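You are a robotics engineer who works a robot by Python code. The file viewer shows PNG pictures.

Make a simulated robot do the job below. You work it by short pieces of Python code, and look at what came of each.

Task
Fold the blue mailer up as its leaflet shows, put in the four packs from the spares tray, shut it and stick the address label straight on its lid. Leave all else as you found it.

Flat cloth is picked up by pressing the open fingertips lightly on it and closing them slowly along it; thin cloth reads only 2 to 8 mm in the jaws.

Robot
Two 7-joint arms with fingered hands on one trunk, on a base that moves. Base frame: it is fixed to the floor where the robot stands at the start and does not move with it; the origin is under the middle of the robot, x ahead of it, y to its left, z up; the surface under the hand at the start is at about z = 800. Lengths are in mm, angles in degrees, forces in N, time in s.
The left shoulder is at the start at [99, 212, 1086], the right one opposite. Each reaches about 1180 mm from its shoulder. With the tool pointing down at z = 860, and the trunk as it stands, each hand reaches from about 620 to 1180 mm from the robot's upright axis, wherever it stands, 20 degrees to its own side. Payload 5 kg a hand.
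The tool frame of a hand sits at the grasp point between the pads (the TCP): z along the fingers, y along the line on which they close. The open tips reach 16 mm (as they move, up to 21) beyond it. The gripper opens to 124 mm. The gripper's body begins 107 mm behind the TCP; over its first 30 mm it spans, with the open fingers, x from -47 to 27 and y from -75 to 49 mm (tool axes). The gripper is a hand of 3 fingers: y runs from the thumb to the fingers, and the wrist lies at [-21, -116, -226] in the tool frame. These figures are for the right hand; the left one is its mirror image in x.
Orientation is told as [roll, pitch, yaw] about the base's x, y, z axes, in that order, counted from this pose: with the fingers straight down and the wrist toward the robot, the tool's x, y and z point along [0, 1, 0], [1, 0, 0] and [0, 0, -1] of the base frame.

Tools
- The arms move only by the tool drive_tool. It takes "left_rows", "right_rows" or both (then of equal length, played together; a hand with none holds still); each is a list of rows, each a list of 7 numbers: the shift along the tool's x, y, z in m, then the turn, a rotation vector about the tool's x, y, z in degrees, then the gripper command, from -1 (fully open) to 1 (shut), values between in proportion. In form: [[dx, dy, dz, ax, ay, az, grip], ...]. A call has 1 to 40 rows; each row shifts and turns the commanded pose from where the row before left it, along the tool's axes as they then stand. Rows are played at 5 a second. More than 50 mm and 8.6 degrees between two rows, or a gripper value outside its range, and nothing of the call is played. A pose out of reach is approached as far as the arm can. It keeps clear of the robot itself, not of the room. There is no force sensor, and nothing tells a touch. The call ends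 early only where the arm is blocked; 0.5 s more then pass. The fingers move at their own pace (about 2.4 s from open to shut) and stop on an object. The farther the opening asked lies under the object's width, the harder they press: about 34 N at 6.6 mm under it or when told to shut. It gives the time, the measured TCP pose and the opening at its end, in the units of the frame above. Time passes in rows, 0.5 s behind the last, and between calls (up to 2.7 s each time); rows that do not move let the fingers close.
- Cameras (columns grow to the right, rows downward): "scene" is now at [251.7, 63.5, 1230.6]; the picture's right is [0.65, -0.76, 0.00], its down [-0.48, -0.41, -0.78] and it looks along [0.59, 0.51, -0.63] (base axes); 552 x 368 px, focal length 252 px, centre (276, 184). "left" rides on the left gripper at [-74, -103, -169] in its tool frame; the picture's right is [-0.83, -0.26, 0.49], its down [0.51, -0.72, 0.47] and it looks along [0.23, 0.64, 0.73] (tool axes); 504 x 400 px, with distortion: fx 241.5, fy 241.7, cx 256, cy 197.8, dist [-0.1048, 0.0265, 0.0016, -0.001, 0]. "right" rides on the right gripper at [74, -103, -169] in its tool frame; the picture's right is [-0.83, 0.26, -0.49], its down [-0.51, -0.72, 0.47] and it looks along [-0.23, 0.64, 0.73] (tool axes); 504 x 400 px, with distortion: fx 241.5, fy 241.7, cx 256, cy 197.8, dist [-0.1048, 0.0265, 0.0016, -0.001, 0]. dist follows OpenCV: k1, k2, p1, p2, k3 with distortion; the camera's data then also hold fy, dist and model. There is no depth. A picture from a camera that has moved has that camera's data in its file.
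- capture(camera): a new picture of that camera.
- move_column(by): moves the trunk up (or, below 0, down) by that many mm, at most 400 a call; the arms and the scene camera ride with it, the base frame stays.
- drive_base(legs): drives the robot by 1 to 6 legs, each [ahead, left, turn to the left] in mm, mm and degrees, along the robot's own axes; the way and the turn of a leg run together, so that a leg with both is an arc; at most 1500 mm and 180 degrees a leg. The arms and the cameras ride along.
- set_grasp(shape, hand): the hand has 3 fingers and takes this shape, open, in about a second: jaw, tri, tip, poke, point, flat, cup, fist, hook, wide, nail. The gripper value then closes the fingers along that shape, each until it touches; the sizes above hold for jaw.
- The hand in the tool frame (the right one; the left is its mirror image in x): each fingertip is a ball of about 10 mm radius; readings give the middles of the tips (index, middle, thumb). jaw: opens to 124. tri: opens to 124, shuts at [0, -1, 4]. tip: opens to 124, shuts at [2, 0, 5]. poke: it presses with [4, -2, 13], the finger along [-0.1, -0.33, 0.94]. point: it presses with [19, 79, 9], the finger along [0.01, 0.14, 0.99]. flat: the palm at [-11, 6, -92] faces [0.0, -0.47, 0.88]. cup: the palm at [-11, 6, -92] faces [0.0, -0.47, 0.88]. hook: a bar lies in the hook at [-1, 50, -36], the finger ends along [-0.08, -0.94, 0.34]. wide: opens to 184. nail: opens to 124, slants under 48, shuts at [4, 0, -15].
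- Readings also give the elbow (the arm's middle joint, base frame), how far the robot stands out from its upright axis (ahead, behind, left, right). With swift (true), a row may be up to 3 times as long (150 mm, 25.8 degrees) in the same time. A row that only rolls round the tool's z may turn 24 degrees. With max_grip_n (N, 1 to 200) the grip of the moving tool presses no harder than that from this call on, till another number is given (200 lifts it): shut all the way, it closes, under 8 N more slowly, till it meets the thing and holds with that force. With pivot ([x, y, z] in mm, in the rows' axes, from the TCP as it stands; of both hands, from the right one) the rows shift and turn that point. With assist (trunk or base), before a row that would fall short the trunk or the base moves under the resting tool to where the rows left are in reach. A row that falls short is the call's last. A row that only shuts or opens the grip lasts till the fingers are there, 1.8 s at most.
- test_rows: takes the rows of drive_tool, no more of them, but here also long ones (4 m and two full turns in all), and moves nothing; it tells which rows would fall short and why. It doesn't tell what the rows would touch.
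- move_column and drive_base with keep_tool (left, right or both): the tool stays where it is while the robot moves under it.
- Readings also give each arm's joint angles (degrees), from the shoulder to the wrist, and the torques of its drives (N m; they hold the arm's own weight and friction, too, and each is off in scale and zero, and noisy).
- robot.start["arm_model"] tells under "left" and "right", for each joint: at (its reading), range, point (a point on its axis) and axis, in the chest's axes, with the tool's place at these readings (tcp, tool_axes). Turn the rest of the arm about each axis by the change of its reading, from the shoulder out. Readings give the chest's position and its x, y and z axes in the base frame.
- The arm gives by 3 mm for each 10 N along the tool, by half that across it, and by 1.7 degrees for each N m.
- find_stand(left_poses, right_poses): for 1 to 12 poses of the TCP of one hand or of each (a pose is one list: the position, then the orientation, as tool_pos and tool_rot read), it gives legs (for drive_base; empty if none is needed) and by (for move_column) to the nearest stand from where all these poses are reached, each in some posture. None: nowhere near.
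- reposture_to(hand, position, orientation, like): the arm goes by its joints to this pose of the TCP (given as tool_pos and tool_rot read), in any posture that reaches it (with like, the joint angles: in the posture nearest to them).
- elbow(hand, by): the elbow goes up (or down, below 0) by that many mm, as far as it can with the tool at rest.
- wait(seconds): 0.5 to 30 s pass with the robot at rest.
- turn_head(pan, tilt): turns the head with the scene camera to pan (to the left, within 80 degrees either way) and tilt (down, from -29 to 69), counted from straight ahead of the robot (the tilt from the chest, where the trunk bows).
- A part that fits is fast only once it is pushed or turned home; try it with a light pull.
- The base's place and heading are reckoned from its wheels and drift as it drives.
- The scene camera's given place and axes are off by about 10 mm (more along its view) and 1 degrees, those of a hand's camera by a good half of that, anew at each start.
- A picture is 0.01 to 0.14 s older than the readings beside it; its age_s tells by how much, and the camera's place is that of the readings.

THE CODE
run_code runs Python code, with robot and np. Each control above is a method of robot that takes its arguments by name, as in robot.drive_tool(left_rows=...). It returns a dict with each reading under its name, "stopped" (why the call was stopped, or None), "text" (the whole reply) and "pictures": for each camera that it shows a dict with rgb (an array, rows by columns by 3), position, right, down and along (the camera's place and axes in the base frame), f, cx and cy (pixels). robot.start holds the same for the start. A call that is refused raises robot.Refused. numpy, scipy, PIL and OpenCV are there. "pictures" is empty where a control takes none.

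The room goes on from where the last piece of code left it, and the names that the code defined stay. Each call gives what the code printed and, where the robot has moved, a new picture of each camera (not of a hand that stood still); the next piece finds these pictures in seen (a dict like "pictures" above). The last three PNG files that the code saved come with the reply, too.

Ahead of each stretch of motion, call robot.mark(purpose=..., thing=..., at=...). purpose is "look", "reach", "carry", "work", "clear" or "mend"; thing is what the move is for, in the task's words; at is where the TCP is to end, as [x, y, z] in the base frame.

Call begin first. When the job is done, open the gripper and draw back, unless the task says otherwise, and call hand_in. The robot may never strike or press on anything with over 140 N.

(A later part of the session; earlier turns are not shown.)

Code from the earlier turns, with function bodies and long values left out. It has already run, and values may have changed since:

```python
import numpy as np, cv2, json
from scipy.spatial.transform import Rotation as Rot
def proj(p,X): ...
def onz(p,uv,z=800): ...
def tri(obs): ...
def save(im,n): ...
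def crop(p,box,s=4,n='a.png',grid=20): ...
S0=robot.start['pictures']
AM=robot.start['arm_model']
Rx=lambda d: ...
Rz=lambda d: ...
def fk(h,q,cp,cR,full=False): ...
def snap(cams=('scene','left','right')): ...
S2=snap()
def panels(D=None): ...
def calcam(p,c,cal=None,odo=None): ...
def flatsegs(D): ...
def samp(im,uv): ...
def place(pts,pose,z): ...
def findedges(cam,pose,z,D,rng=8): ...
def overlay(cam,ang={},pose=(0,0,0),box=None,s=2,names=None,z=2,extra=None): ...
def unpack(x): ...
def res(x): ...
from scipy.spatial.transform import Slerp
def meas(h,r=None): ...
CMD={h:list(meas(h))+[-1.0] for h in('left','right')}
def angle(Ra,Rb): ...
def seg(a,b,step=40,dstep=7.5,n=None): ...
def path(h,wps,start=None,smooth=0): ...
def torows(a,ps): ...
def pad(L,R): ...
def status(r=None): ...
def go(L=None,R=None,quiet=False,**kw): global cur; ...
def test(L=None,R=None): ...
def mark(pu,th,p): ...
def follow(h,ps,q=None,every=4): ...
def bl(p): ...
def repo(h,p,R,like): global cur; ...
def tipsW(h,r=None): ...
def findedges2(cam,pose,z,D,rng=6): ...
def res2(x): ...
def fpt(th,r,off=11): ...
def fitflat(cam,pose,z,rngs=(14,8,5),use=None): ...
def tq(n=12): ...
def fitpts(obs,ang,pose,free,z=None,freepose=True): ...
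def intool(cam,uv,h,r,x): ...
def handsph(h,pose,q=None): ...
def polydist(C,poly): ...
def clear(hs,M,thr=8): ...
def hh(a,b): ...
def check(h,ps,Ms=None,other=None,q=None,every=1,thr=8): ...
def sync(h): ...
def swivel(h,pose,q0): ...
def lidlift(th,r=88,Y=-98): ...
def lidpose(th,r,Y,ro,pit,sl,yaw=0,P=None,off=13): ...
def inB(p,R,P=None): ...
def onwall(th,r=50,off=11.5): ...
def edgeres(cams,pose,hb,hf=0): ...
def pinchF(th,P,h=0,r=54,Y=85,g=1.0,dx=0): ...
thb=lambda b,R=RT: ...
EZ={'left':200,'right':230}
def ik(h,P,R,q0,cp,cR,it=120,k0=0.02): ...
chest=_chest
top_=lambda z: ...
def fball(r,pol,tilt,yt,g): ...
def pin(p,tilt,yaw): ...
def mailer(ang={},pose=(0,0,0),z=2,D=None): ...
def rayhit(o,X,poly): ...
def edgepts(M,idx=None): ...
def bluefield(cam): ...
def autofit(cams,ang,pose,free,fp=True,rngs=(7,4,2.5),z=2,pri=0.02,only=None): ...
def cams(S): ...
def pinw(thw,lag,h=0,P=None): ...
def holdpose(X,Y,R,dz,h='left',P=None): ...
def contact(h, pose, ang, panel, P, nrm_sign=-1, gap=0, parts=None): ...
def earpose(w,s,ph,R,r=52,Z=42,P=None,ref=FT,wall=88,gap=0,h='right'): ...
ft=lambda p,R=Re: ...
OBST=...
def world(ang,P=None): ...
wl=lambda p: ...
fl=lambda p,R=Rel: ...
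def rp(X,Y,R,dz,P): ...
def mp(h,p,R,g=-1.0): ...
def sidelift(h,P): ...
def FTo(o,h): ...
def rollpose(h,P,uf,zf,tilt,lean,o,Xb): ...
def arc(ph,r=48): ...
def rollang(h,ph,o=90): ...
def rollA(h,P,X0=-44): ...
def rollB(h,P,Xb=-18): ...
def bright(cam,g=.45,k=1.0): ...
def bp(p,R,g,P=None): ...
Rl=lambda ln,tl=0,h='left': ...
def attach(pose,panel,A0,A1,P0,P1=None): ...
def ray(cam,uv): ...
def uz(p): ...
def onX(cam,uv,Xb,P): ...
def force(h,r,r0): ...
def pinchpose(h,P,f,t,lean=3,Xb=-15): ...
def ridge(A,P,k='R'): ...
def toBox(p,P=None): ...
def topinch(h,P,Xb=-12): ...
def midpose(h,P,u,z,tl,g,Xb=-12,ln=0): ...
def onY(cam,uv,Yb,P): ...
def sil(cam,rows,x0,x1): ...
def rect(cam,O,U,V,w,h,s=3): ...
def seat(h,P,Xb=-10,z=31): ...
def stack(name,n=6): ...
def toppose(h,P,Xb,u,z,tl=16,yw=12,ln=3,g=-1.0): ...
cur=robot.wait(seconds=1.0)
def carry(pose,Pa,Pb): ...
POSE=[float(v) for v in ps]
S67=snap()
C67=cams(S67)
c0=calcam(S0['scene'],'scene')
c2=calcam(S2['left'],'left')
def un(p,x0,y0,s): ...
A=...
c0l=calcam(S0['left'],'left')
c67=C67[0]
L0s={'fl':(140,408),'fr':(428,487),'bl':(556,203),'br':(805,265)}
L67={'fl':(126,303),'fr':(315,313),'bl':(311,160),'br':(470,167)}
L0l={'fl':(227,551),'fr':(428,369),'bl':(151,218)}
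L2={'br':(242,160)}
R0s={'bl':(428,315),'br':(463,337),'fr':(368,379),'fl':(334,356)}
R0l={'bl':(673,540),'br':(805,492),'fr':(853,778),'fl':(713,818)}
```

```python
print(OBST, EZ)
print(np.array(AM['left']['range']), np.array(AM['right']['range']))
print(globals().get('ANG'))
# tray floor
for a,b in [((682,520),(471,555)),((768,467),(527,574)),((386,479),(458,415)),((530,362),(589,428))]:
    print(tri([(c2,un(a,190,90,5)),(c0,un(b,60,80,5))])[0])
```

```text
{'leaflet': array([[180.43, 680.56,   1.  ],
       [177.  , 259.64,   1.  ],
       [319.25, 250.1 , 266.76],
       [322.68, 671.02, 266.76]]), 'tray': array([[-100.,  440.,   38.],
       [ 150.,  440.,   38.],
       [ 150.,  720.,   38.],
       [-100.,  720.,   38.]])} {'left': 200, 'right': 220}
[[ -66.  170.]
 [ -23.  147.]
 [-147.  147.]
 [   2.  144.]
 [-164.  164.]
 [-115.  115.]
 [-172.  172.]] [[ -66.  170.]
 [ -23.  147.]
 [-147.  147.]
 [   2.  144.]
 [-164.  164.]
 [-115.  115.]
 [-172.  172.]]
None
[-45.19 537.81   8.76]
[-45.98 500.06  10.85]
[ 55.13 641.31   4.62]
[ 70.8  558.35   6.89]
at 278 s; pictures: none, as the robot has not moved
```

```python
PK={'white':dict(c=(-49.9,648.4),yaw=14.5,L=70,w=51,top=26),
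    'red':dict(c=(73,695),yaw=69,L=61,w=40.5,top=29),
    'green':dict(c=(90.2,602.8),yaw=15,L=82,w=54.5,top=22),
    'yellow':dict(c=(0.5,518.8),yaw=92.3,L=89,w=39.5,top=26)}
def pickpose(k,z,ln,o,dx=0,dy=0):
    d=PK[k]; R=Rz(d['yaw'])@Rl(ln,0); 
    return [np.array([*d['c'],z])+Rz(d['yaw'])@np.array([-2.5+dx,dy,0]),R,1-o/124]
cp,cR=chest(); q0=cur['left_joint angles']
print(Rl(12,0).round(2))
for k in PK:
    for ln in (0,8,14):
        b=pickpose(k,21,ln,90); print(k,ln,[np.round(v,0) for v in ik('left',b[0],b[1],q0,cp,cR)])
def dustpose(h,P,th,phi,lev=45,z=185,g=1,dn=0,lidang=0.7,yoff=0):
    # pinch centre on the dust flap (fold th), hand swung by phi about the crease, pointing dn below level
    s=1 if h=='left' else -1
    p=np.array([79.3-lev*np.sin(np.radians(th)),s*(111.4+lev*np.cos(np.radians(th))),z])
    zt=np.array([0,-s,0.]); yt=np.array([1.,0,0]); R=np.c_[np.cross(yt,zt),yt,zt]
    R=Rz(s*phi)@Rx(s*dn)@R
    return inB(p-R@np.array([0,yoff,4.5]),R,P)+[g]
for h in ('left','right'):
    for dn in (0,20):
        q=cur[h+'_joint angles']
        for th,phi in [(0,-10),(0,10),(45,45),(90,55),(135,55)]:
            b=dustpose(h,POSE,th,phi,dn=dn); q,e1,e2,m=ik(h,b[0],b[1],q,cp,cR); print(h,dn,th,phi,q.round(0),round(e1),round(m),b[1][:,2].round(2),fk(h,q,cp,cR,True)[2][3].round(0))
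```

```text
[[ 0.98  0.    0.21]
 [ 0.   -1.    0.  ]
 [ 0.21  0.   -0.98]]
white 0 [array([  71.,   52.,  -12.,   55.,   84., -101.,  -89.]), np.float64(0.0), np.float64(0.0), np.float64(14.0)]
white 8 [array([ 65.,  57., -13.,  63.,  91., -92., -91.]), np.float64(0.0), np.float64(0.0), np.float64(23.0)]
white 14 [array([ 59.,  59., -11.,  68.,  94., -85., -92.]), np.float64(0.0), np.float64(0.0), np.float64(30.0)]
red 0 [array([ 77.,  47., -11.,  49.,  66., -73., -46.]), np.float64(0.0), np.float64(0.0), np.float64(42.0)]
red 8 [array([ 73.,  52., -17.,  58.,  67., -65., -41.]), np.float64(0.0), np.float64(0.0), np.float64(50.0)]
red 14 [array([ 70.,  54., -20.,  63.,  64., -61., -38.]), np.float64(0.0), np.float64(0.0), np.float64(54.0)]
green 0 [array([ 105.,   34.,  -24.,    7.,   67.,  -95., -107.]), np.float64(10.0), np.float64(0.0), np.float64(5.0)]
green 8 [array([  89.,   35.,    0.,   33.,   55.,  -97., -102.]), np.float64(0.0), np.float64(0.0), np.float64(18.0)]
green 14 [array([ 82.,  40., -10.,  44.,  70., -91., -99.]), np.float64(0.0), np.float64(0.0), np.float64(24.0)]
yellow 0 [array([ 57.,  61., -24.,  95.,  53., -63.,  21.]), np.float64(0.0), np.float64(0.0), np.float64(49.0)]
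yellow 8 [array([ 59.,  61., -27.,  98.,  44., -67.,  23.]), np.float64(0.0), np.float64(0.0), np.float64(46.0)]
yellow 14 [array([ 61.,  60., -30.,  99.,  38., -69.,  24.]), np.float64(0.0), np.float64(0.0), np.float64(45.0)]
left 0 0 -10 [ 67.  53. -43.  92. 148. -31.   3.] 0 16 [-0.07 -1.    0.  ] [-480.  578.  169.]
left 0 0 10 [ 63.  58. -46. 106. 144.   0.   8.] 0 20 [ 0.27 -0.96  0.  ] [-517.  604.  181.]
left 0 45 45 [ 74.  56. -70. 124. 148.  62.   3.] 0 16 [ 0.77 -0.63  0.  ] [-474.  593.  200.]
left 0 90 55 [ 82.  49. -80. 125. 149.  83.   2.] 0 15 [ 0.87 -0.49  0.  ] [-415.  550.  196.]
left 0 135 55 [ 85.  45. -82. 122. 150.  84.   2.] 0 14 [ 0.87 -0.49  0.  ] [-387.  524.  194.]
left 20 0 -10 [ 72.  55. -43.  97. 113. -35.  28.] 0 47 [-0.07 -0.94 -0.34] [-470.  590.  200.]
left 20 0 10 [ 67.  58. -42. 111.  57. -24.  88.] 0 33 [ 0.26 -0.9  -0.34] [-505.  609.  200.]
left 20 45 45 [ 74.  55. -59. 128.  -4. -68. 152.] 0 16 [ 0.73 -0.59 -0.34] [-468.  588.  198.]
left 20 90 55 [ 79.  47. -67. 129.  -9. -87. 157.] 0 15 [ 0.82 -0.46 -0.34] [-414.  542.  185.]
left 20 135 55 [ 82.  43. -70. 126.  -9. -88. 157.] 0 15 [ 0.82 -0.46 -0.34] [-386.  515.  184.]
right 0 0 -10 [ 78.  45. -50.  78. 151. -47.   1.] 0 13 [-0.27  0.96  0.  ] [-412. -531.  178.]
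right 0 0 10 [ 70.  51. -49.  95. 148. -17.   3.] 0 16 [0.07 1.   0.  ] [-466. -568.  173.]
right 0 45 45 [ 80.  57. -73. 118. 148.  45.   8.] 0 16 [0.63 0.77 0.  ] [-464. -594.  223.]
right 0 90 55 [ 85.  52. -81. 122. 149.  66.   5.] 0 15 [0.76 0.65 0.  ] [-422. -564.  219.]
right 0 135 55 [ 88.  47. -84. 120. 150.  69.   5.] 0 14 [0.76 0.65 0.  ] [-393. -539.  217.]
right 20 0 -10 [ 84.  49. -53.  83. 128. -46.  11.] 0 36 [-0.26  0.9  -0.34] [-404. -550.  220.]
right 20 0 10 [ 79.  55. -53.  99.  97. -24.  48.] 0 45 [ 0.07  0.94 -0.34] [-452. -585.  220.]
right 20 45 45 [ 78.  56. -62. 122.   3. -51. 147.] 0 22 [ 0.59  0.73 -0.34] [-462. -591.  220.]
right 20 90 55 [ 82.  51. -68. 126.  -4. -70. 155.] 0 17 [ 0.71  0.61 -0.34] [-423. -559.  210.]
right 20 135 55 [ 85.  47. -71. 124.  -5. -73. 155.] 0 17 [ 0.71  0.61 -0.34] [-394. -534.  208.]
at 278 s; pictures: none, as the robot has not moved
```

```python
ANG=dict(F=88.6,B=90.7,eFL=90,eFR=90,eBL=90,eBR=90,oL=90,oR=90,sL=90,sR=90,iL=90,iR=90)
OBST['tray']=np.array([[-90,488,12],[138,488,12],[138,738,12],[-90,738,12.]])
OBST['label']=np.array([[166,717,80],[300,705,80],[300,800,80],[166,790,80.]])
M=world(ANG)
p,R,g=CMD['left']
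up=p-R[:,2]*88
pre=pickpose('white',85,12,92)
Lp=path('left',[(up,None,None,30),(up+[0,70,22],None,1-60/124),(pre[0]+[0,-40,35],pre[1],pre[2],48),(pre[0],None,None,30)],smooth=1)
p,R,g=CMD['right']
park=dustpose('right',POSE,0,-3,lev=112,g=1-44/124)
Rm=Slerp([0,1],Rot.from_matrix([R,park[1]]))(0.7).as_matrix()
Rp=path('right',[(p+[0,0,16],None,None,16),(p+[-4,0,115],None,None,35),((0,-205,180),Rm,None,40,8),(park[0],park[1],park[2],30,8)],smooth=1)
n,d=pad(Lp,Rp); print(len(Lp),len(Rp))
check('left',d['left'],M,other=[handsph('right',b) for b in d['right']],every=2)
check('right',d['right'],M,every=2)
test(Lp,Rp)
```

```text
16 20
0 [ 80.  48. -54. 113.  75. -69. -35.]  31 F/idx:7 | hands mid/idx:29
2 [ 80.  47. -48. 116.  77. -76. -33.]  28  | hands mid/idx:36
4 [ 76.  51. -38. 116.  81. -80. -38.]  28  | hands mid/idx:115
6 [ 69.  55. -28. 112.  86. -81. -48.]  32  | hands mid/idx:245
8 [ 63.  58. -19. 105.  90. -83. -57.]  32  | hands mid/idx:378
10 [ 60.  59. -12.  95.  92. -87. -66.]  28  | hands mid/idx:510
12 [ 61.  58.  -6.  83.  91. -92. -76.]  23  | hands mid/idx:639
14 [ 63.  57.  -4.  73.  89. -95. -84.]  20  | hands mid/idx:739
16 [ 64.  57.  -5.  69.  88. -95. -88.]  20  | hands mid/idx:773
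18 [ 64.  57.  -5.  69.  88. -95. -88.]  20  | hands mid/idx:782
19 [ 64.  57.  -5.  69.  88. -95. -88.]  20  | hands mid/mid:786
0 [ 92.  37. -68.  96.  88. -63. -43.]  48 table/idx:12
2 [ 91.  36. -60.  98.  86. -71. -40.]  44 
4 [ 90.  37. -54.  97.  91. -74. -37.]  41 
6 [ 89.  40. -52.  92. 102. -72. -34.]  43 
8 [ 87.  43. -51.  88. 112. -69. -31.]  46 lid/mid:7 dR/mid:5
10 [ 85.  46. -50.  85. 122. -66. -27.]  42 dR/mid:-5
12 [ 83.  49. -50.  82. 132. -63. -23.]  32 dR/mid:1
14 [ 81.  52. -50.  81. 142. -59. -19.]  22 
16 [ 78.  51. -49.  79. 147. -54. -12.]  17 
18 [ 75.  50. -46.  79. 150. -48.  -4.]  14 
19 [ 73.  49. -45.  79. 151. -44.   1.]  13 
20 rows: every row is in reach
left fingertips at the last pose, as now bent (base frame): [[374.0, 685.0, 881.0], [393.0, 698.0, 887.0], [350.0, 737.0, 885.0]]
right fingertips at the last pose, as now bent (base frame): [[776.0, -49.0, 993.0], [775.0, -48.0, 969.0], [736.0, -71.0, 984.0]]
at 278 s; pictures: scene
```

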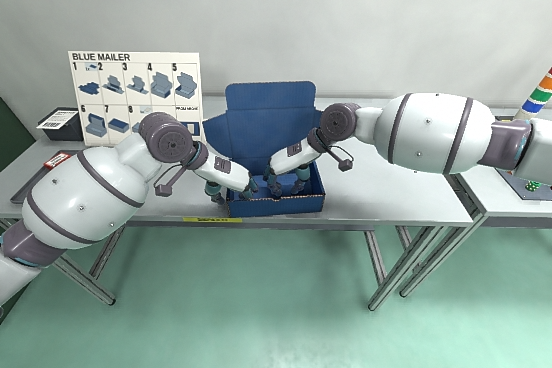

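```python
p,R,g=CMD['left']
up=p+[-6,2,90]
Lp=path('left',[(up,None,None,30),(up+[0,70,22],None,1-60/124),(pre[0]+[0,-40,35],pre[1],pre[2],48),(pre[0],None,None,30)],smooth=1)
p,R,g=CMD['right']
Rm=Slerp([0,1],Rot.from_matrix([R,park[1]]))(0.62).as_matrix()
Rp=path('right',[(p+[0,0,16],None,None,16),(p+[-8,0,115],None,None,35),((-25,-225,175),Rm,None,40,8),(park[0],park[1],park[2],30,8)],smooth=1)
n,d=pad(Lp,Rp)
worst=[clear(handsph('right',b),M,12) for b in d['right']]; print([ (i,w) for i,w in enumerate(worst) if w])
print([ (i,w) for i,w in enumerate([clear(handsph('left',b),M,12) for b in d['left']]) if w])
if not any('dR' in w or 'lid' in w for w in worst):
    mark('reach','white pack (FITTINGS) in the spares tray',pre[0])
    r=go(Lp,Rp)
    S68=snap(); C68=cams(S68)
    print(tipsW('left'))
```

```text
[(0, 'base/idx:9 base/mid:11 base/thb:10 table/idx:12')]
[(0, 'F/idx:11 iL/idx:12'), (1, 'iL/idx:11')]
t 282.9 stopped None
left W [-52.3 649.5  89.6] err [-0.   1.8  4.6] rot err [ 0.8 -0.4 -0.1] open 45.6 q [ 66.  65. -19.  70. 100. -86. -88.] elb [-532.  641.  250.]
right W [  66.7 -212.2  185.5] err [0.8 0.1 0.5] rot err [-0.3  0.1  0. ] open 21.1 q [ 73.  49. -45.  79. 150. -44.   1.] elb [-444. -556.  181.]
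[[-51.85 615.89  82.31]
 [-27.69 622.02  87.68]
 [-60.25 682.43  87.67]]
at 283 s; pictures: scene, right, left
```

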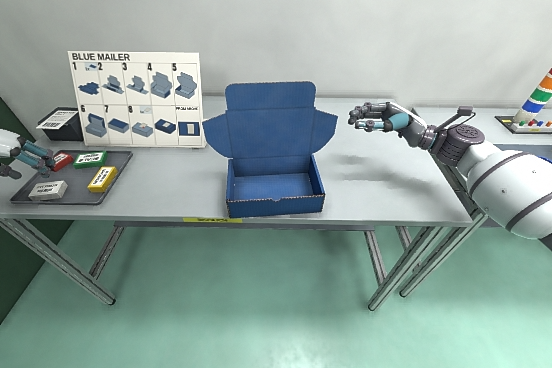

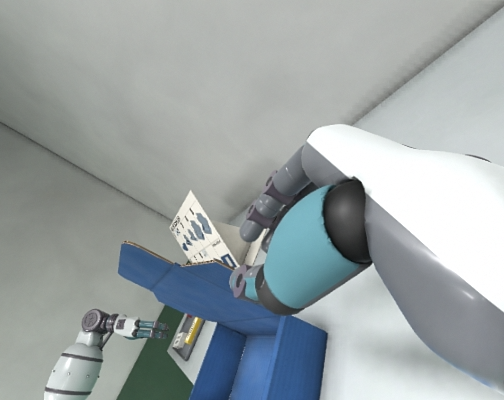

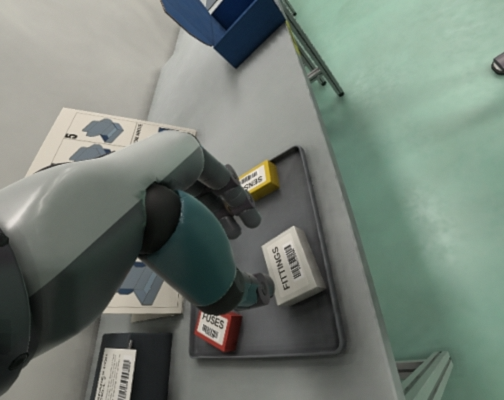

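```python
cur=robot.wait(seconds=0.5); status()
cl=stack('left',4); cs=stack('scene',4)
def packc(k,z=None):
    d=PK[k]; R=Rz(d['yaw']); z=d['top'] if z is None else z
    return np.array([np.array([*d['c'],z])+R@np.array([a*d['w']/2,b*d['L']/2,0]) for a,b in [(-1,-1),(1,-1),(1,1),(-1,1)]])
def drawp(cam,box,s,polys,name,grid=10):
    im=crop(cam,box,s,None,grid=grid)
    for P in polys:
        uv=(proj(cam,P)-box[:2]+0.5)*s
        if np.abs(uv).max()<1e4: cv2.polylines(im,[(uv*16).astype(np.int32)],True,(255,0,255),1,cv2.LINE_AA,4)
    save(im,name)
drawp(cl,(180,140,360,370),4,[packc(k) for k in PK],'a.png')
drawp(cs,(5,140,145,215),7,[packc(k) for k in PK],'b.png')
crop(cl,(80,320,200,400),8,'c.png',grid=10);
```

```text
t 283.4 stopped None
left W [-52.2 649.6  89.4] err [0.1 1.8 4.4] rot err [ 0.7 -0.4 -0.1] open 45.6 q [ 66.  65. -19.  70. 100. -86. -88.] elb [-532.  641.  250.]
right W [  66.7 -212.3  185.7] err [0.8 0.  0.7] rot err [0.3 0.  0.1] open 21.1 q [ 73.  49. -44.  79. 150. -44.   1.] elb [-442. -558.  177.]
at 283 s; pictures: scene, a.png, b.png, c.png
```

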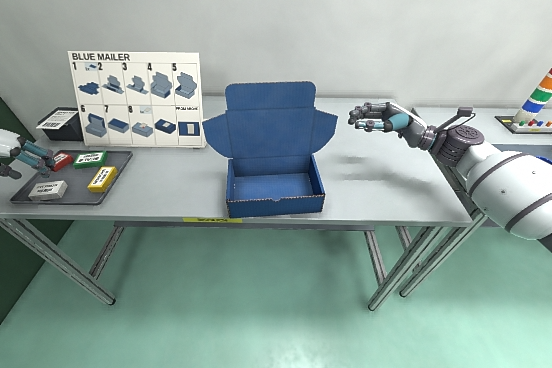

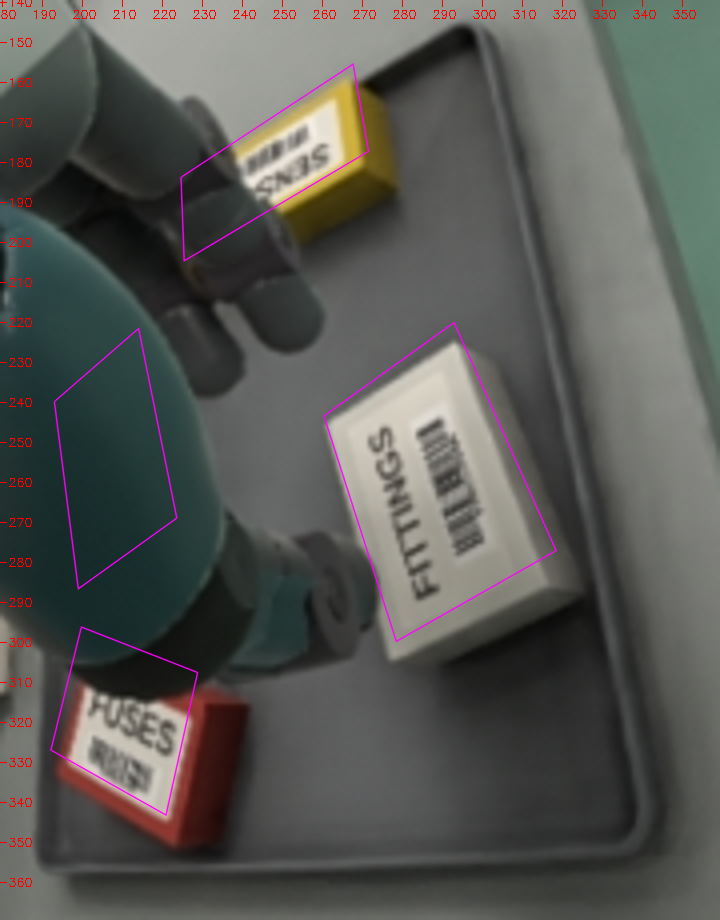

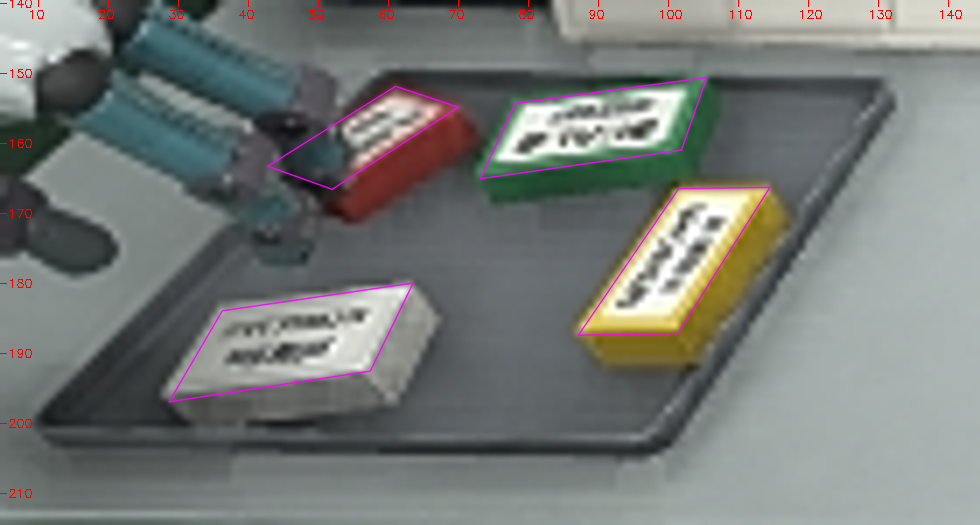

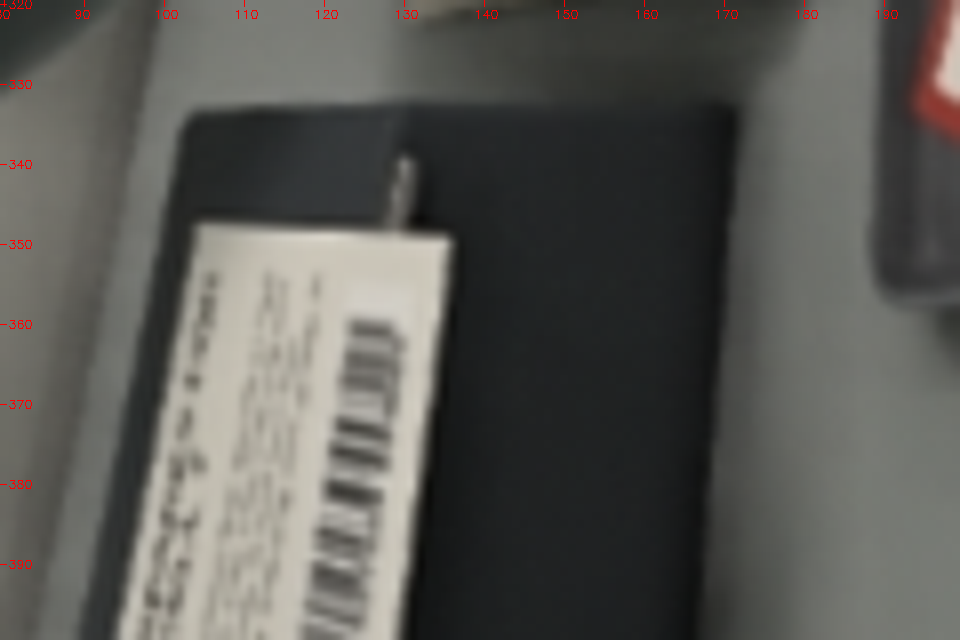

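```python
obs={'w_br':((456,343),(412,282)),'w_fr':None}
pairs={'white fr':((456,343),(365,373)),'white br':((325,420),(412,282)),'white bl':((388,660),(222,307)),'white fl':((549,570),(162,397)),
 'white fl bot':((583,592),(193,426)),'white fr bot':((495,368),(393,406)),
 'yel fr':((353,79),(677,335)),'yel fl':((365,152),(576,335)),'yel fl bot':((398,187),(602,364)),
 'red fl':((177,848),(268,166)),'red fr':((206,697),(330,190)),'red fr bot':((249,706),(352,222)),'red bl':((57,775),(394,86)),'tray fl':((648,860),(38,425)),'tray fr':((478,28),(655,443))}
for k,(a,b) in pairs.items():
    X,e=tri([(cl,un(a,180,140,4)),(cs,un(b,5,140,7))]); print(k,X.round(1),np.round(e,1).tolist())
print(cur['text'])
```

```text
white fr [-64.  613.   22.9] [[0.2, 0.0], [0.0, -0.1]]
white br [-15.9 622.   25.3] [[-0.3, 0.0], [-0.0, 0.1]]
white bl [-29.7 692.7  24. ] [[0.2, 0.0], [0.0, -0.1]]
white fl [-80.9 680.1  26. ] [[0.2, 0.0], [0.0, -0.1]]
white fl bot [-79.  683.1   6.1] [[-0.1, 0.0], [-0.0, 0.0]]
white fr bot [-63.6 614.7   2.1] [[-0.1, 0.0], [-0.0, 0.0]]
yel fr [-40.3 500.5  22.4] [[0.2, 0.0], [0.0, -0.1]]
yel fl [-44.5 537.3  26.4] [[0.4, 0.0], [0.0, -0.2]]
yel fl bot [-41.4 539.7   4.9] [[0.0, 0.0], [0.0, -0.0]]
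red fl [ 58.2 734.   21. ] [[-1.4, 0.1], [0.0, 0.5]]
red fr [ 40.9 693.5  23.6] [[-0.9, 0.0], [-0.0, 0.3]]
red fr bot [ 40.9 695.6   4.7] [[-0.8, 0.0], [-0.0, 0.3]]
red bl [114.7 710.6  22.9] [[-0.8, 0.1], [0.1, 0.3]]
tray fl [-81.7 743.1   7.1] [[-1.3, -0.2], [-0.3, 0.3]]
tray fr [-84.6 494.7   6.8] [[0.1, 0.0], [0.0, -0.1]]
t: 283.4
left_tool_pos: [365.7, 713.6, 889.4]
left_tool_rot: [12.6, 0.6, -56.6]
left_opening: 45.6
left_shape: jaw
left_fingertips: [[-9.2, 32.8, 5.0], [16.3, 32.8, 5.2], [0.0, -33.8, 2.4]]
left_joint angles: [66.4, 64.8, -19.0, 69.8, 99.5, -86.4, -88.1]
left_joint torques: [32.34, 32.15, 23.6, 4.5, 1.51, 0.42, 0.2]
left_elbow: [-85.1, 548.9, 1050.2]
right_tool_pos: [758.7, -62.6, 985.7]
right_tool_rot: [90.3, 0.0, 27.9]
right_opening: 21.1
right_shape: jaw
right_fingertips: [[7.4, 21.2, 5.3], [-16.0, 21.7, 5.5], [-0.4, -21.6, 3.9]]
right_joint angles: [73.0, 49.3, -44.2, 79.2, 150.4, -44.3, 0.8]
right_joint torques: [36.21, 18.5, 17.64, 10.26, 0.96, -0.06, 0.22]
right_elbow: [390.0, -554.8, 977.3]
trunk travel left (down, up): [-395.0, 168.0]
robot x, y, heading: [-99.8, -129.3, 18.8]
stands out: [910.0, 272.0, 838.0, 650.0]
chest position: [-40.3, -111.4, 1210.1]
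chest axes: [[0.8197, 0.2801, -0.4996], [-0.3233, 0.9463, 0.0], [0.4727, 0.1615, 0.8663]]
head pan, tilt: [0.1, 45.0]
at 283 s; pictures: none, as the robot has not moved
```

```python
G=lambda o: 1-o/62
PK['white'].update(c=(-47.6,652),yaw=13,L=70.6,top=24.5); PK['red'].update(c=(77,699.5),top=26); PK['yellow'].update(c=(2.5,521),top=25); PK['green'].update(c=(92,605.5),top=21.5)
def pickpose(k,z,ln,o,dx=0,dy=0):
    d=PK[k]; R=Rz(d['yaw'])@Rl(ln,0)
    return [np.array([*d['c'],z])+Rz(d['yaw'])@np.array([-3+dx,dy,0]),R,G(o)]
CMD['left'][:2]=meas('left')
b=pickpose('white',21.5,12,88)
Lp=[[np.array([b[0][0],b[0][1],z]),b[1],b[2]] for z in (80,70,60,50,41,32,25,21.5)]
mark('reach','white pack (FITTINGS)',b[0])
r=go(Lp,max_grip_n=12)
print(tipsW('left'))
S69=snap(); C69=cams(S69)
drawp(C69[1],(180,120,400,340),4,[packc(k) for k in PK],'a.png')
```

```text
t 285.2 stopped None
left W [-51.6 649.4  22. ] err [-1.  -2.   0.5] rot err [-0.3 -0.1  0.1] open 87.7 q [ 64.  62. -19.  65.  99. -85. -94.] elb [-526.  630.  222.]
right W [  66.8 -212.3  185.6] err [0.9 0.  0.6] rot err [0.3 0.  0.1] open 21.1 q [ 73.  49. -44.  79. 150. -44.   1.] elb [-443. -556.  177.]
[[-47.06 594.33  16.58]
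 [-22.98 601.49  20.78]
 [-62.71 703.74  19.16]]
at 285 s; pictures: scene, left, a.png
```

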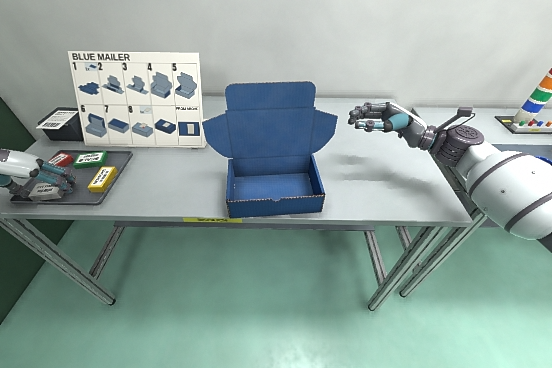

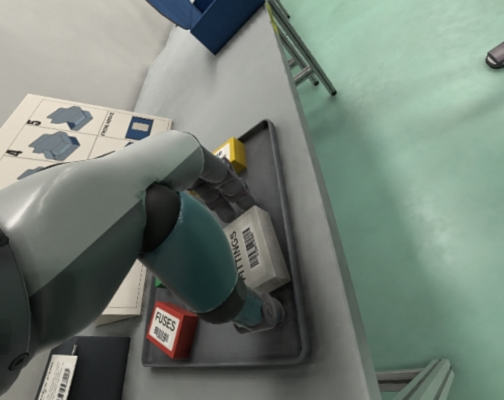

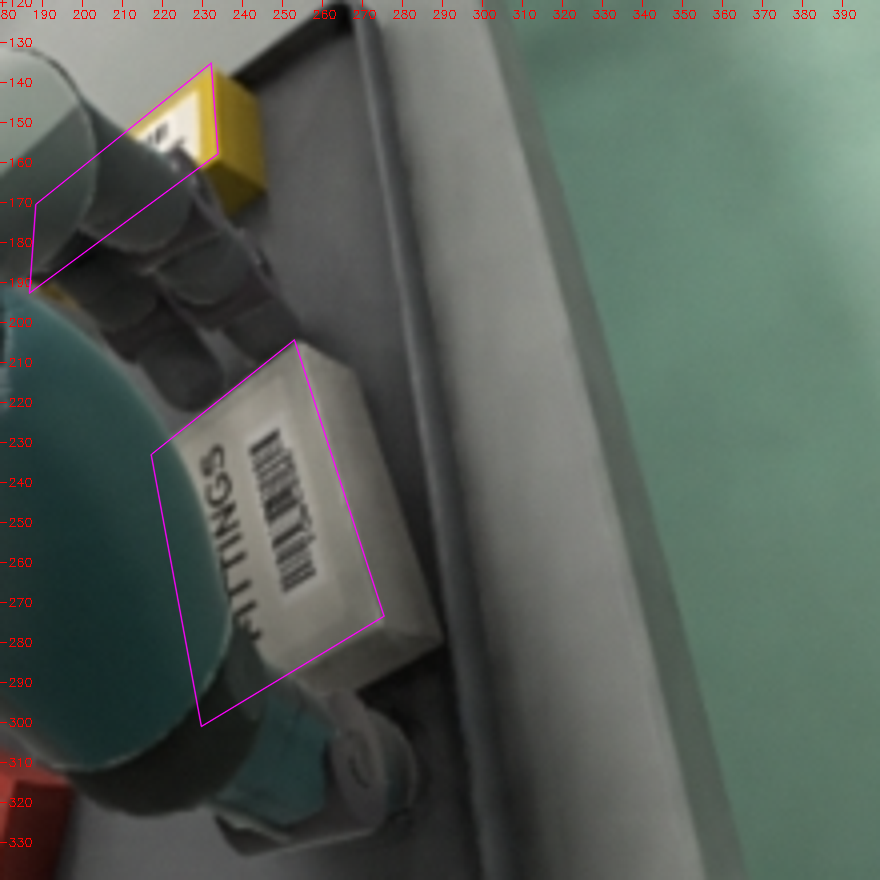

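```python
def placepose(Xb,Yb,z,ln,g): return inB(np.array([Xb-3,Yb,z]),Rl(ln,0),POSE)+[g]
def grab(z,o):
    p,R,g=CMD['left']; p=np.array([p[0],p[1],z])
    return go(L=[[p,R,g],[p,R,G(o)]])
r=grab(19.5,58)
print(tipsW('left'))
pl=placepose(31,0,20,12,CMD['left'][2])
for o in (70,82):
    print(o,clear(handsph('left',[pl[0],pl[1],G(o)]),M,12))
    print(o,clear(handsph('left',[pl[0]+[0,0,22],pl[1],G(o)]),M,12))
    print(o,clear(handsph('left',[pl[0]+[-15,0,90],pl[1],G(o)]),M,12))
ang,P2=None,None
```

```text
t 286.6 stopped None
left W [-52.  649.4  21.7] err [-1.4 -1.9  2.2] rot err [-0.7 -0.2  0.1] open 67.5 q [ 64.  62. -19.  65.  99. -85. -94.] elb [-525.  629.  220.]
right W [  66.5 -212.3  185.5] err [ 0.7 -0.   0.5] rot err [0.4 0.1 0.1] open 21.1 q [ 73.  49. -44.  79. 150. -44.   1.] elb [-443. -556.  177.]
[[-48.06 604.65  15.99]
 [-25.09 608.94  21.58]
 [-62.36 691.1   18.58]]
70 base/idx:-0 base/mid:5 base/thb:3 table/idx:3
70 
70 
82 base/idx:0 base/mid:5 base/thb:3 table/idx:4
82 
82 
at 287 s; pictures: scene, left
```

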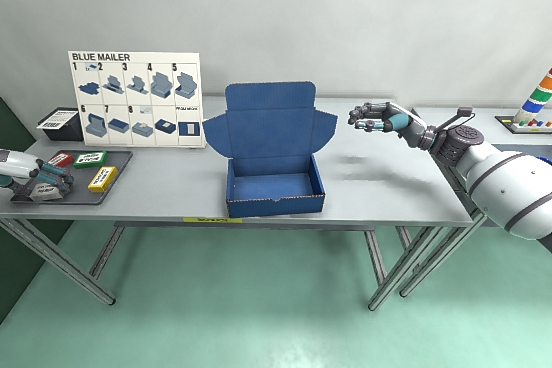

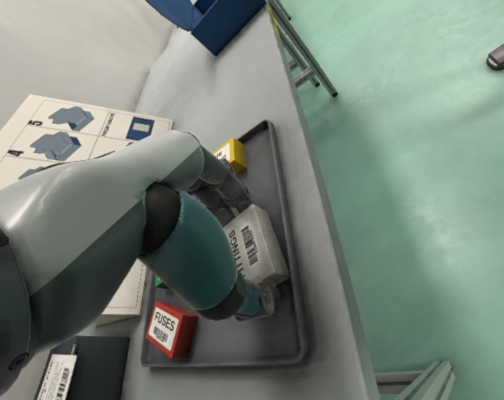

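```python
cs=stack('scene',3); crr=stack('right',3)
ANG.update(lid=0,T=0,dL=0,dR=0)
A1,P1=autofit([cs,crr,cl],ANG,POSE,['F','B','lid','dL','dR','T'])
if np.abs(np.array(P1)-POSE).max()<4: POSE=list(P1)
M=world(A1,POSE)
def carry_to(pl,zc=118,back=18):
    p,R,g=CMD['left']
    a=p+[0,0,45]; b=np.array([min(p[0],10)-15,p[1]-90,zc]); c=np.array([pl[0][0]-35,pl[0][1]+150,zc+4]); d=pl[0]+[-back,8,zc-pl[0][2]-8]
    Rs=Slerp([0,1],Rot.from_matrix([R,pl[1]]))
    return path('left',[(p+[0,0,14],None,None,14),(a,None,None,31),(b,Rs(.2).as_matrix(),None,42),(c,Rs(.9).as_matrix(),None,48,8),(d,pl[1],None,42),(pl[0]+[-2,0,28],None,None,32),(pl[0]+[0,0,7],None,None,21),(pl[0],None,None)],smooth=1)
pl=placepose(31,0,19,12,CMD['left'][2])
Lp=carry_to(pl)
print(len(Lp),[(i,w) for i,w in enumerate([clear(handsph('left',b),M,10) for b in Lp]) if w])
test(Lp)
```

```text
n [287, 152, 147] med 0.4 [-34.11  10.21   5.77] {'F': 84.3, 'B': 93.1, 'lid': -2.7, 'dL': -2.1, 'dR': -1.0, 'T': -1.1}
24 [(0, 'tray/idx:8'), (22, 'base/idx:7 base/thb:9 table/idx:10'), (23, 'base/idx:-1 base/mid:4 base/thb:2 table/idx:2')]
24 rows: every row is in reach
left fingertips at the last pose, as now bent (base frame): [[630.0, 81.0, 814.0], [651.0, 91.0, 819.0], [599.0, 164.0, 817.0]]
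at 287 s; pictures: scene
```

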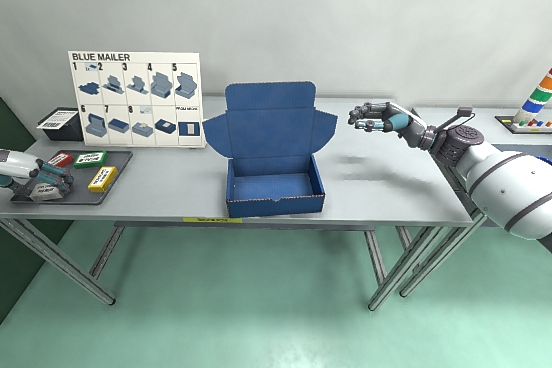

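```python
mark('carry','white pack (FITTINGS) into the blue mailer',pl[0])
r=go(Lp)
print(tipsW('left'))
S70=snap(); C70=cams(S70)
crop(C70[0],(200,130,350,230),6,'a.png');
```

```text
t 291.9 stopped None
left W [-5.4 10.3 21.9] err [ 0.9 -2.7  2.9] rot err [-0.1 -0.   0.1] open 66.3 q [ 76.  28. -45.  96.  66. -74. -41.] elb [-354.  413.  117.]
right W [  66.9 -212.2  185.4] err [1.  0.1 0.4] rot err [0.3 0.  0.1] open 21.1 q [ 73.  49. -44.  79. 150. -44.   1.] elb [-443. -556.  175.]
[[ -8.06 -34.1   15.54]
 [ 14.8  -31.83  19.5 ]
 [ -9.87  52.88  16.9 ]]
at 292 s; pictures: scene, left, a.png
```

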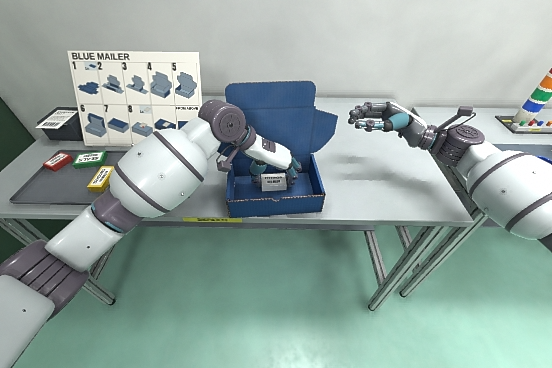

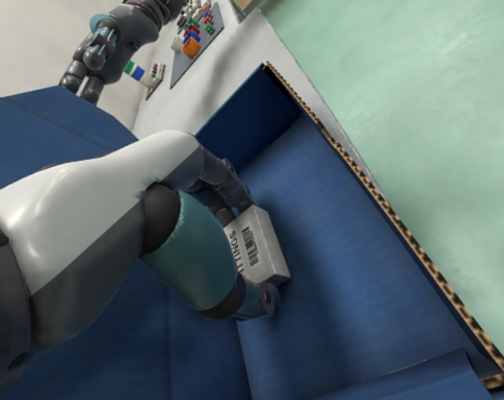

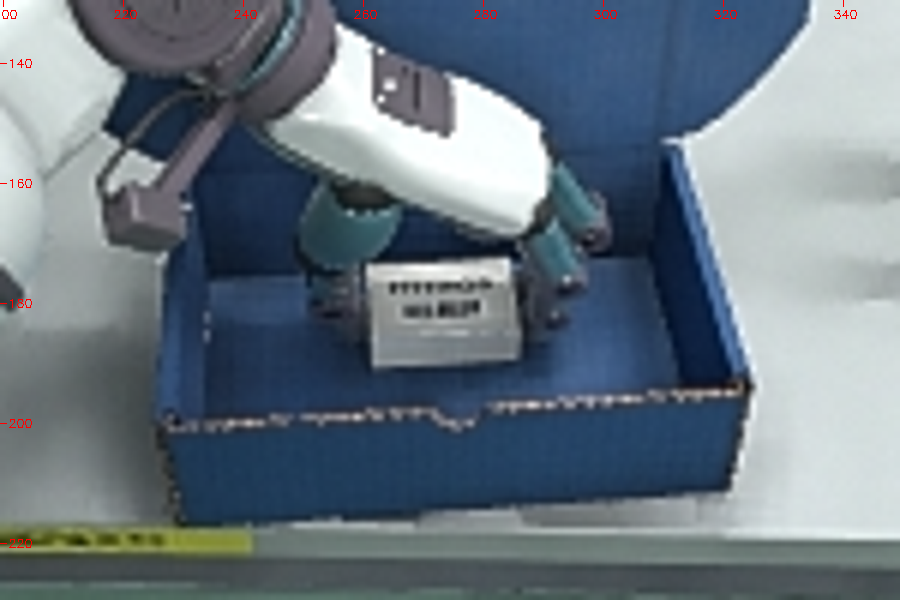

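```python
cs=stack('scene',6); cl2=stack('left',4)
crop(bright(crr,.6,1.3),(170,290,340,400),6,'a.png'); crop(bright(cl2,.55,1.3),(170,50,340,200),6,'b.png'); crop(bright(cs,.6,1.3),(220,140,335,220),9,'c.png');
```

```text
at 292 s; pictures: a.png, b.png, c.png
```

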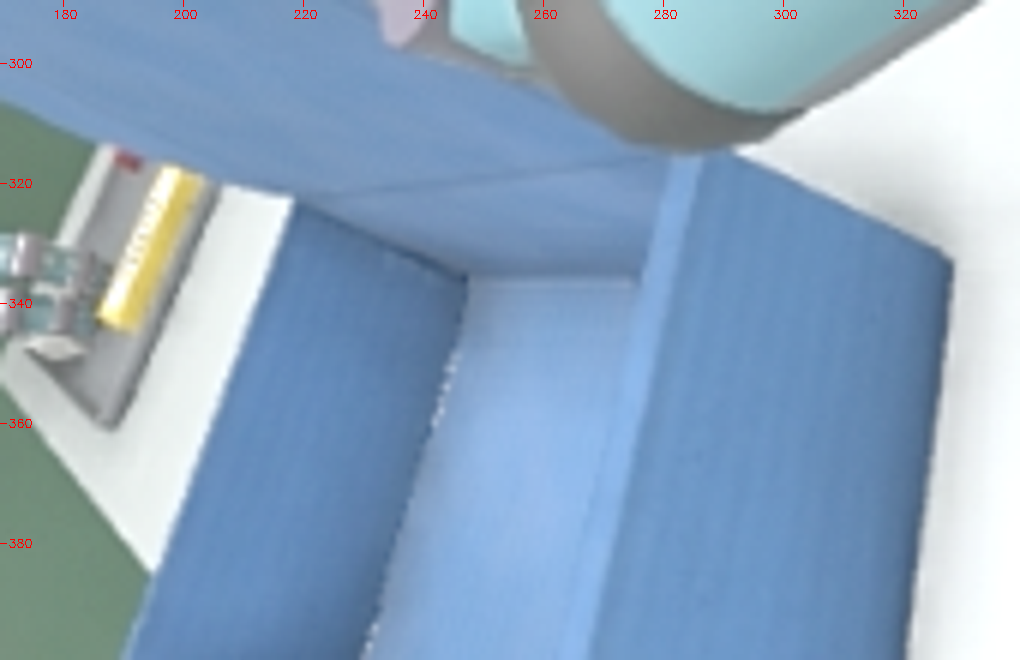

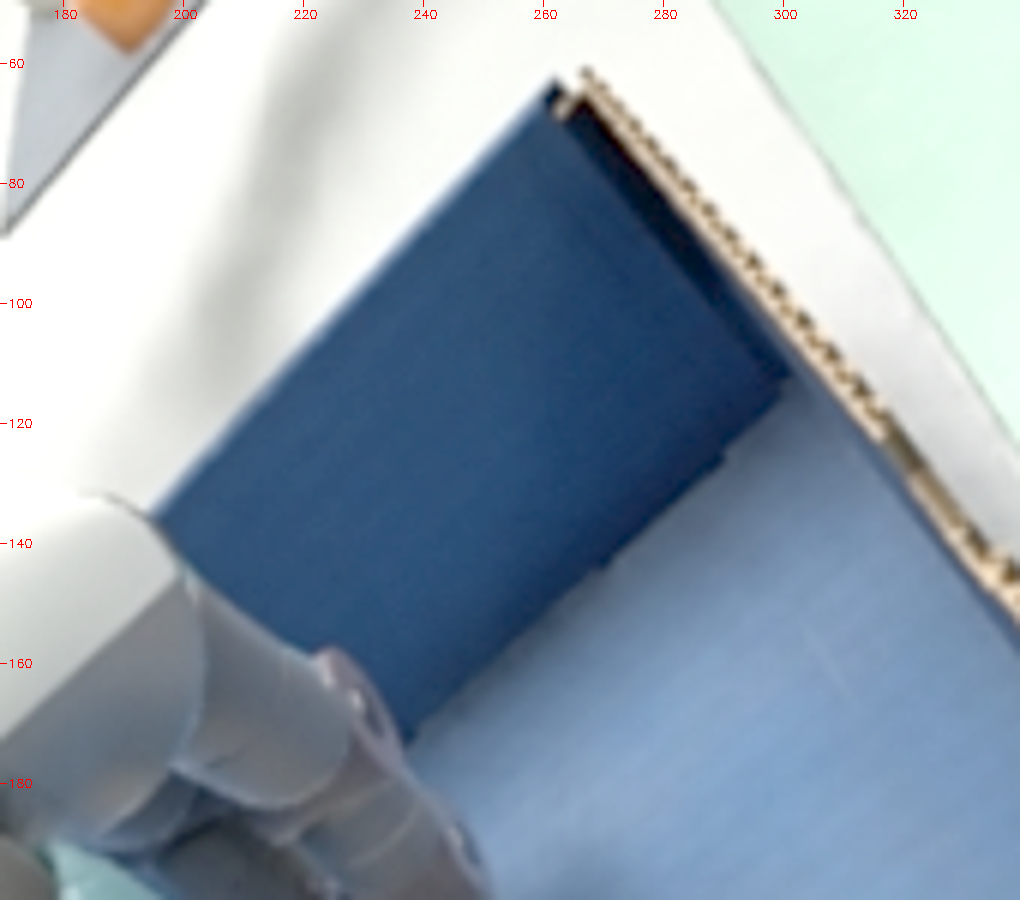

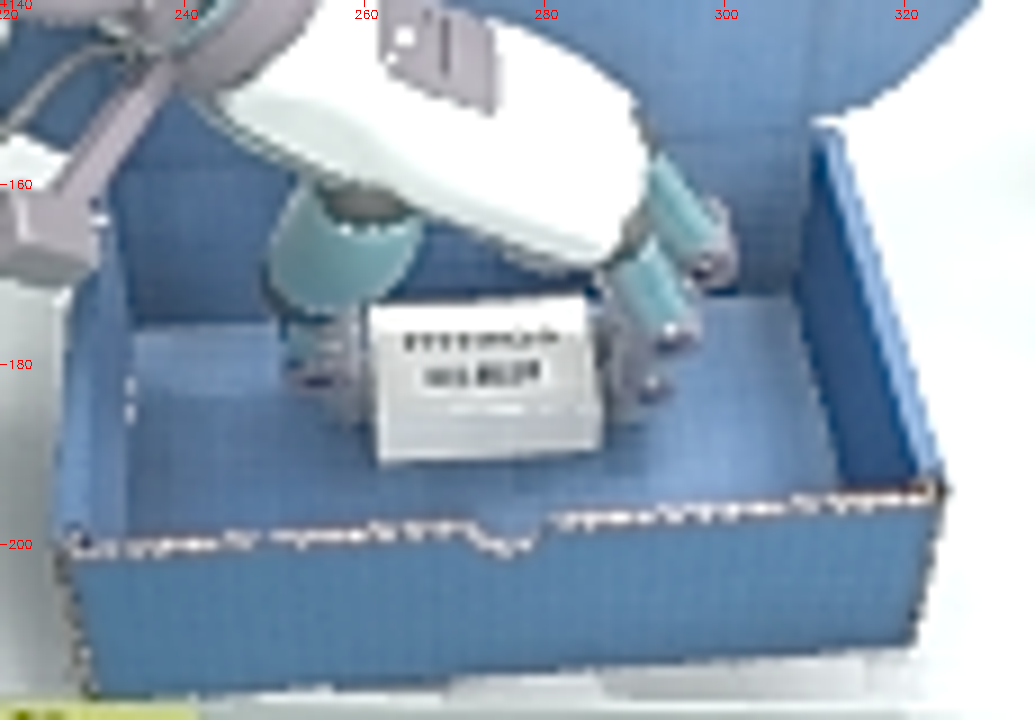

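```python
def wallview(cam,P,s,sc=5,gam=.55):
    # rectified view on the inner face plane of side s (1 left, -1 right); X from -85..85, z from 85..-15
    R=Rz(P[2]); O=np.array([P[0],P[1],0])+R@np.array([-85,s*114.6,88])
    im=rect(bright(cam,gam,1.25),O,R@np.array([1,0,0.]),np.array([0,0,-1.]),170,105,sc)
    for z in (3.5,74): cv2.line(im,(0,int((88-z)*sc)),(25,int((88-z)*sc)),(255,0,0),1)
    return im
P0=[-36.1,6.5,5.75]
ims=[]
for n in (62,63,64,65,66,67):
    ims.append(wallview(cams(globals()['S%d'%n])[2],P0,1,3))
save(np.vstack([np.hstack(ims[:2]),np.hstack(ims[2:4]),np.hstack(ims[4:])]),'a.png')
ims=[]
for n in (54,55,56,57,58,59,60,61):
    S=globals()['S%d'%n]; C=cams(S)
    print(n,list(S))
    ims.append(wallview(C[1],P0,-1,3))
save(np.vstack([np.hstack(ims[i:i+2]) for i in (0,2,4,6)]),'b.png')
save(np.vstack([wallview(crr,P0,1),wallview(cl2,P0,-1)]),'c.png')
```

```text
54 ['scene', 'left', 'right']
55 ['scene', 'left', 'right']
56 ['scene', 'left', 'right']
57 ['scene', 'left', 'right']
Traceback (most recent call last):
  File "code159", line 14, in <module>
    S=globals()['S%d'%n]; C=cams(S)
      ~~~~~~~~~^^^^^^^^^
KeyError: 'S58'
at 292 s; pictures: a.png
```

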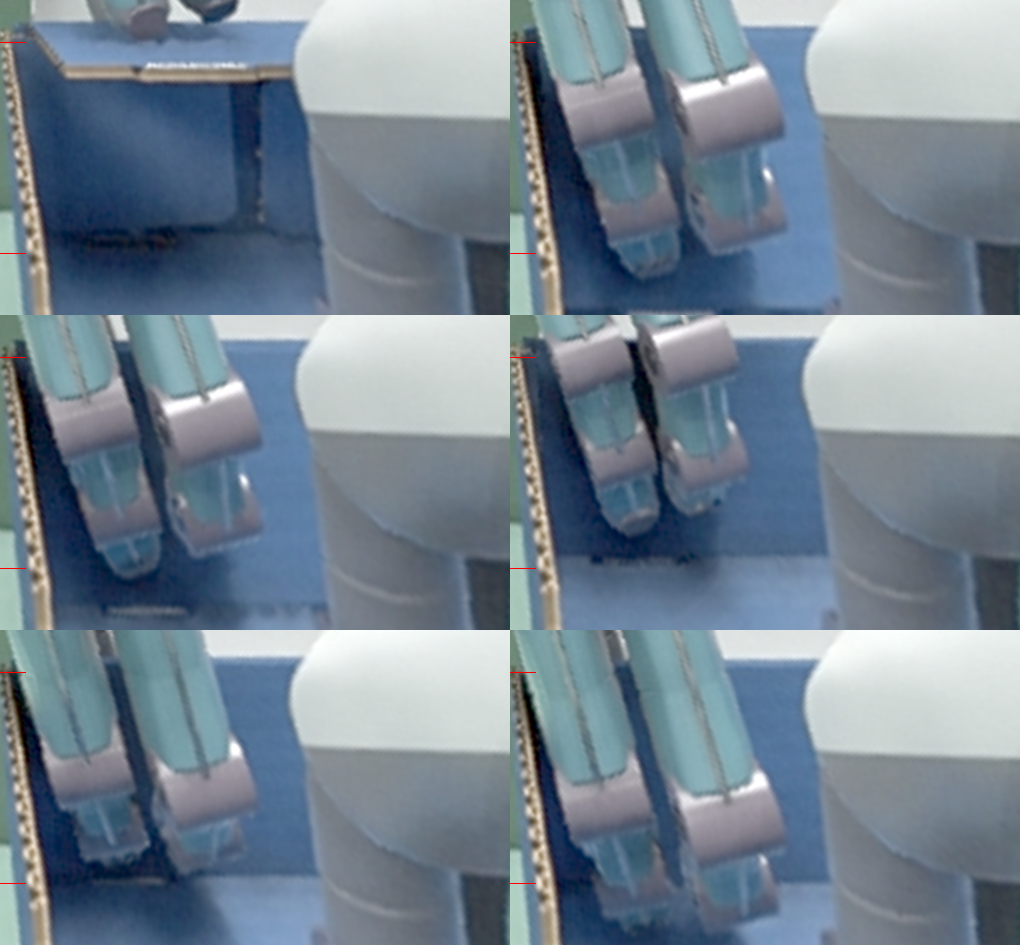

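```python
ims=[]
ns=[n for n in range(50,62) if 'S%d'%n in globals()][-8:]; print(ns)
for n in ns:
    C=cams(globals()['S%d'%n]); ims.append(wallview(C[1],P0,-1,3))
save(np.vstack([np.hstack(ims[i:i+2]) for i in (0,2,4,6)]),'b.png')
save(np.vstack([wallview(crr,P0,1),wallview(cl2,P0,-1)]),'c.png')
crop(bright(cl2,.55,1.3),(300,320,504,400),5,'a.png');
```

```text
[53, 54, 55, 56, 57, 59, 60, 61]
at 292 s; pictures: b.png, c.png, a.png
```

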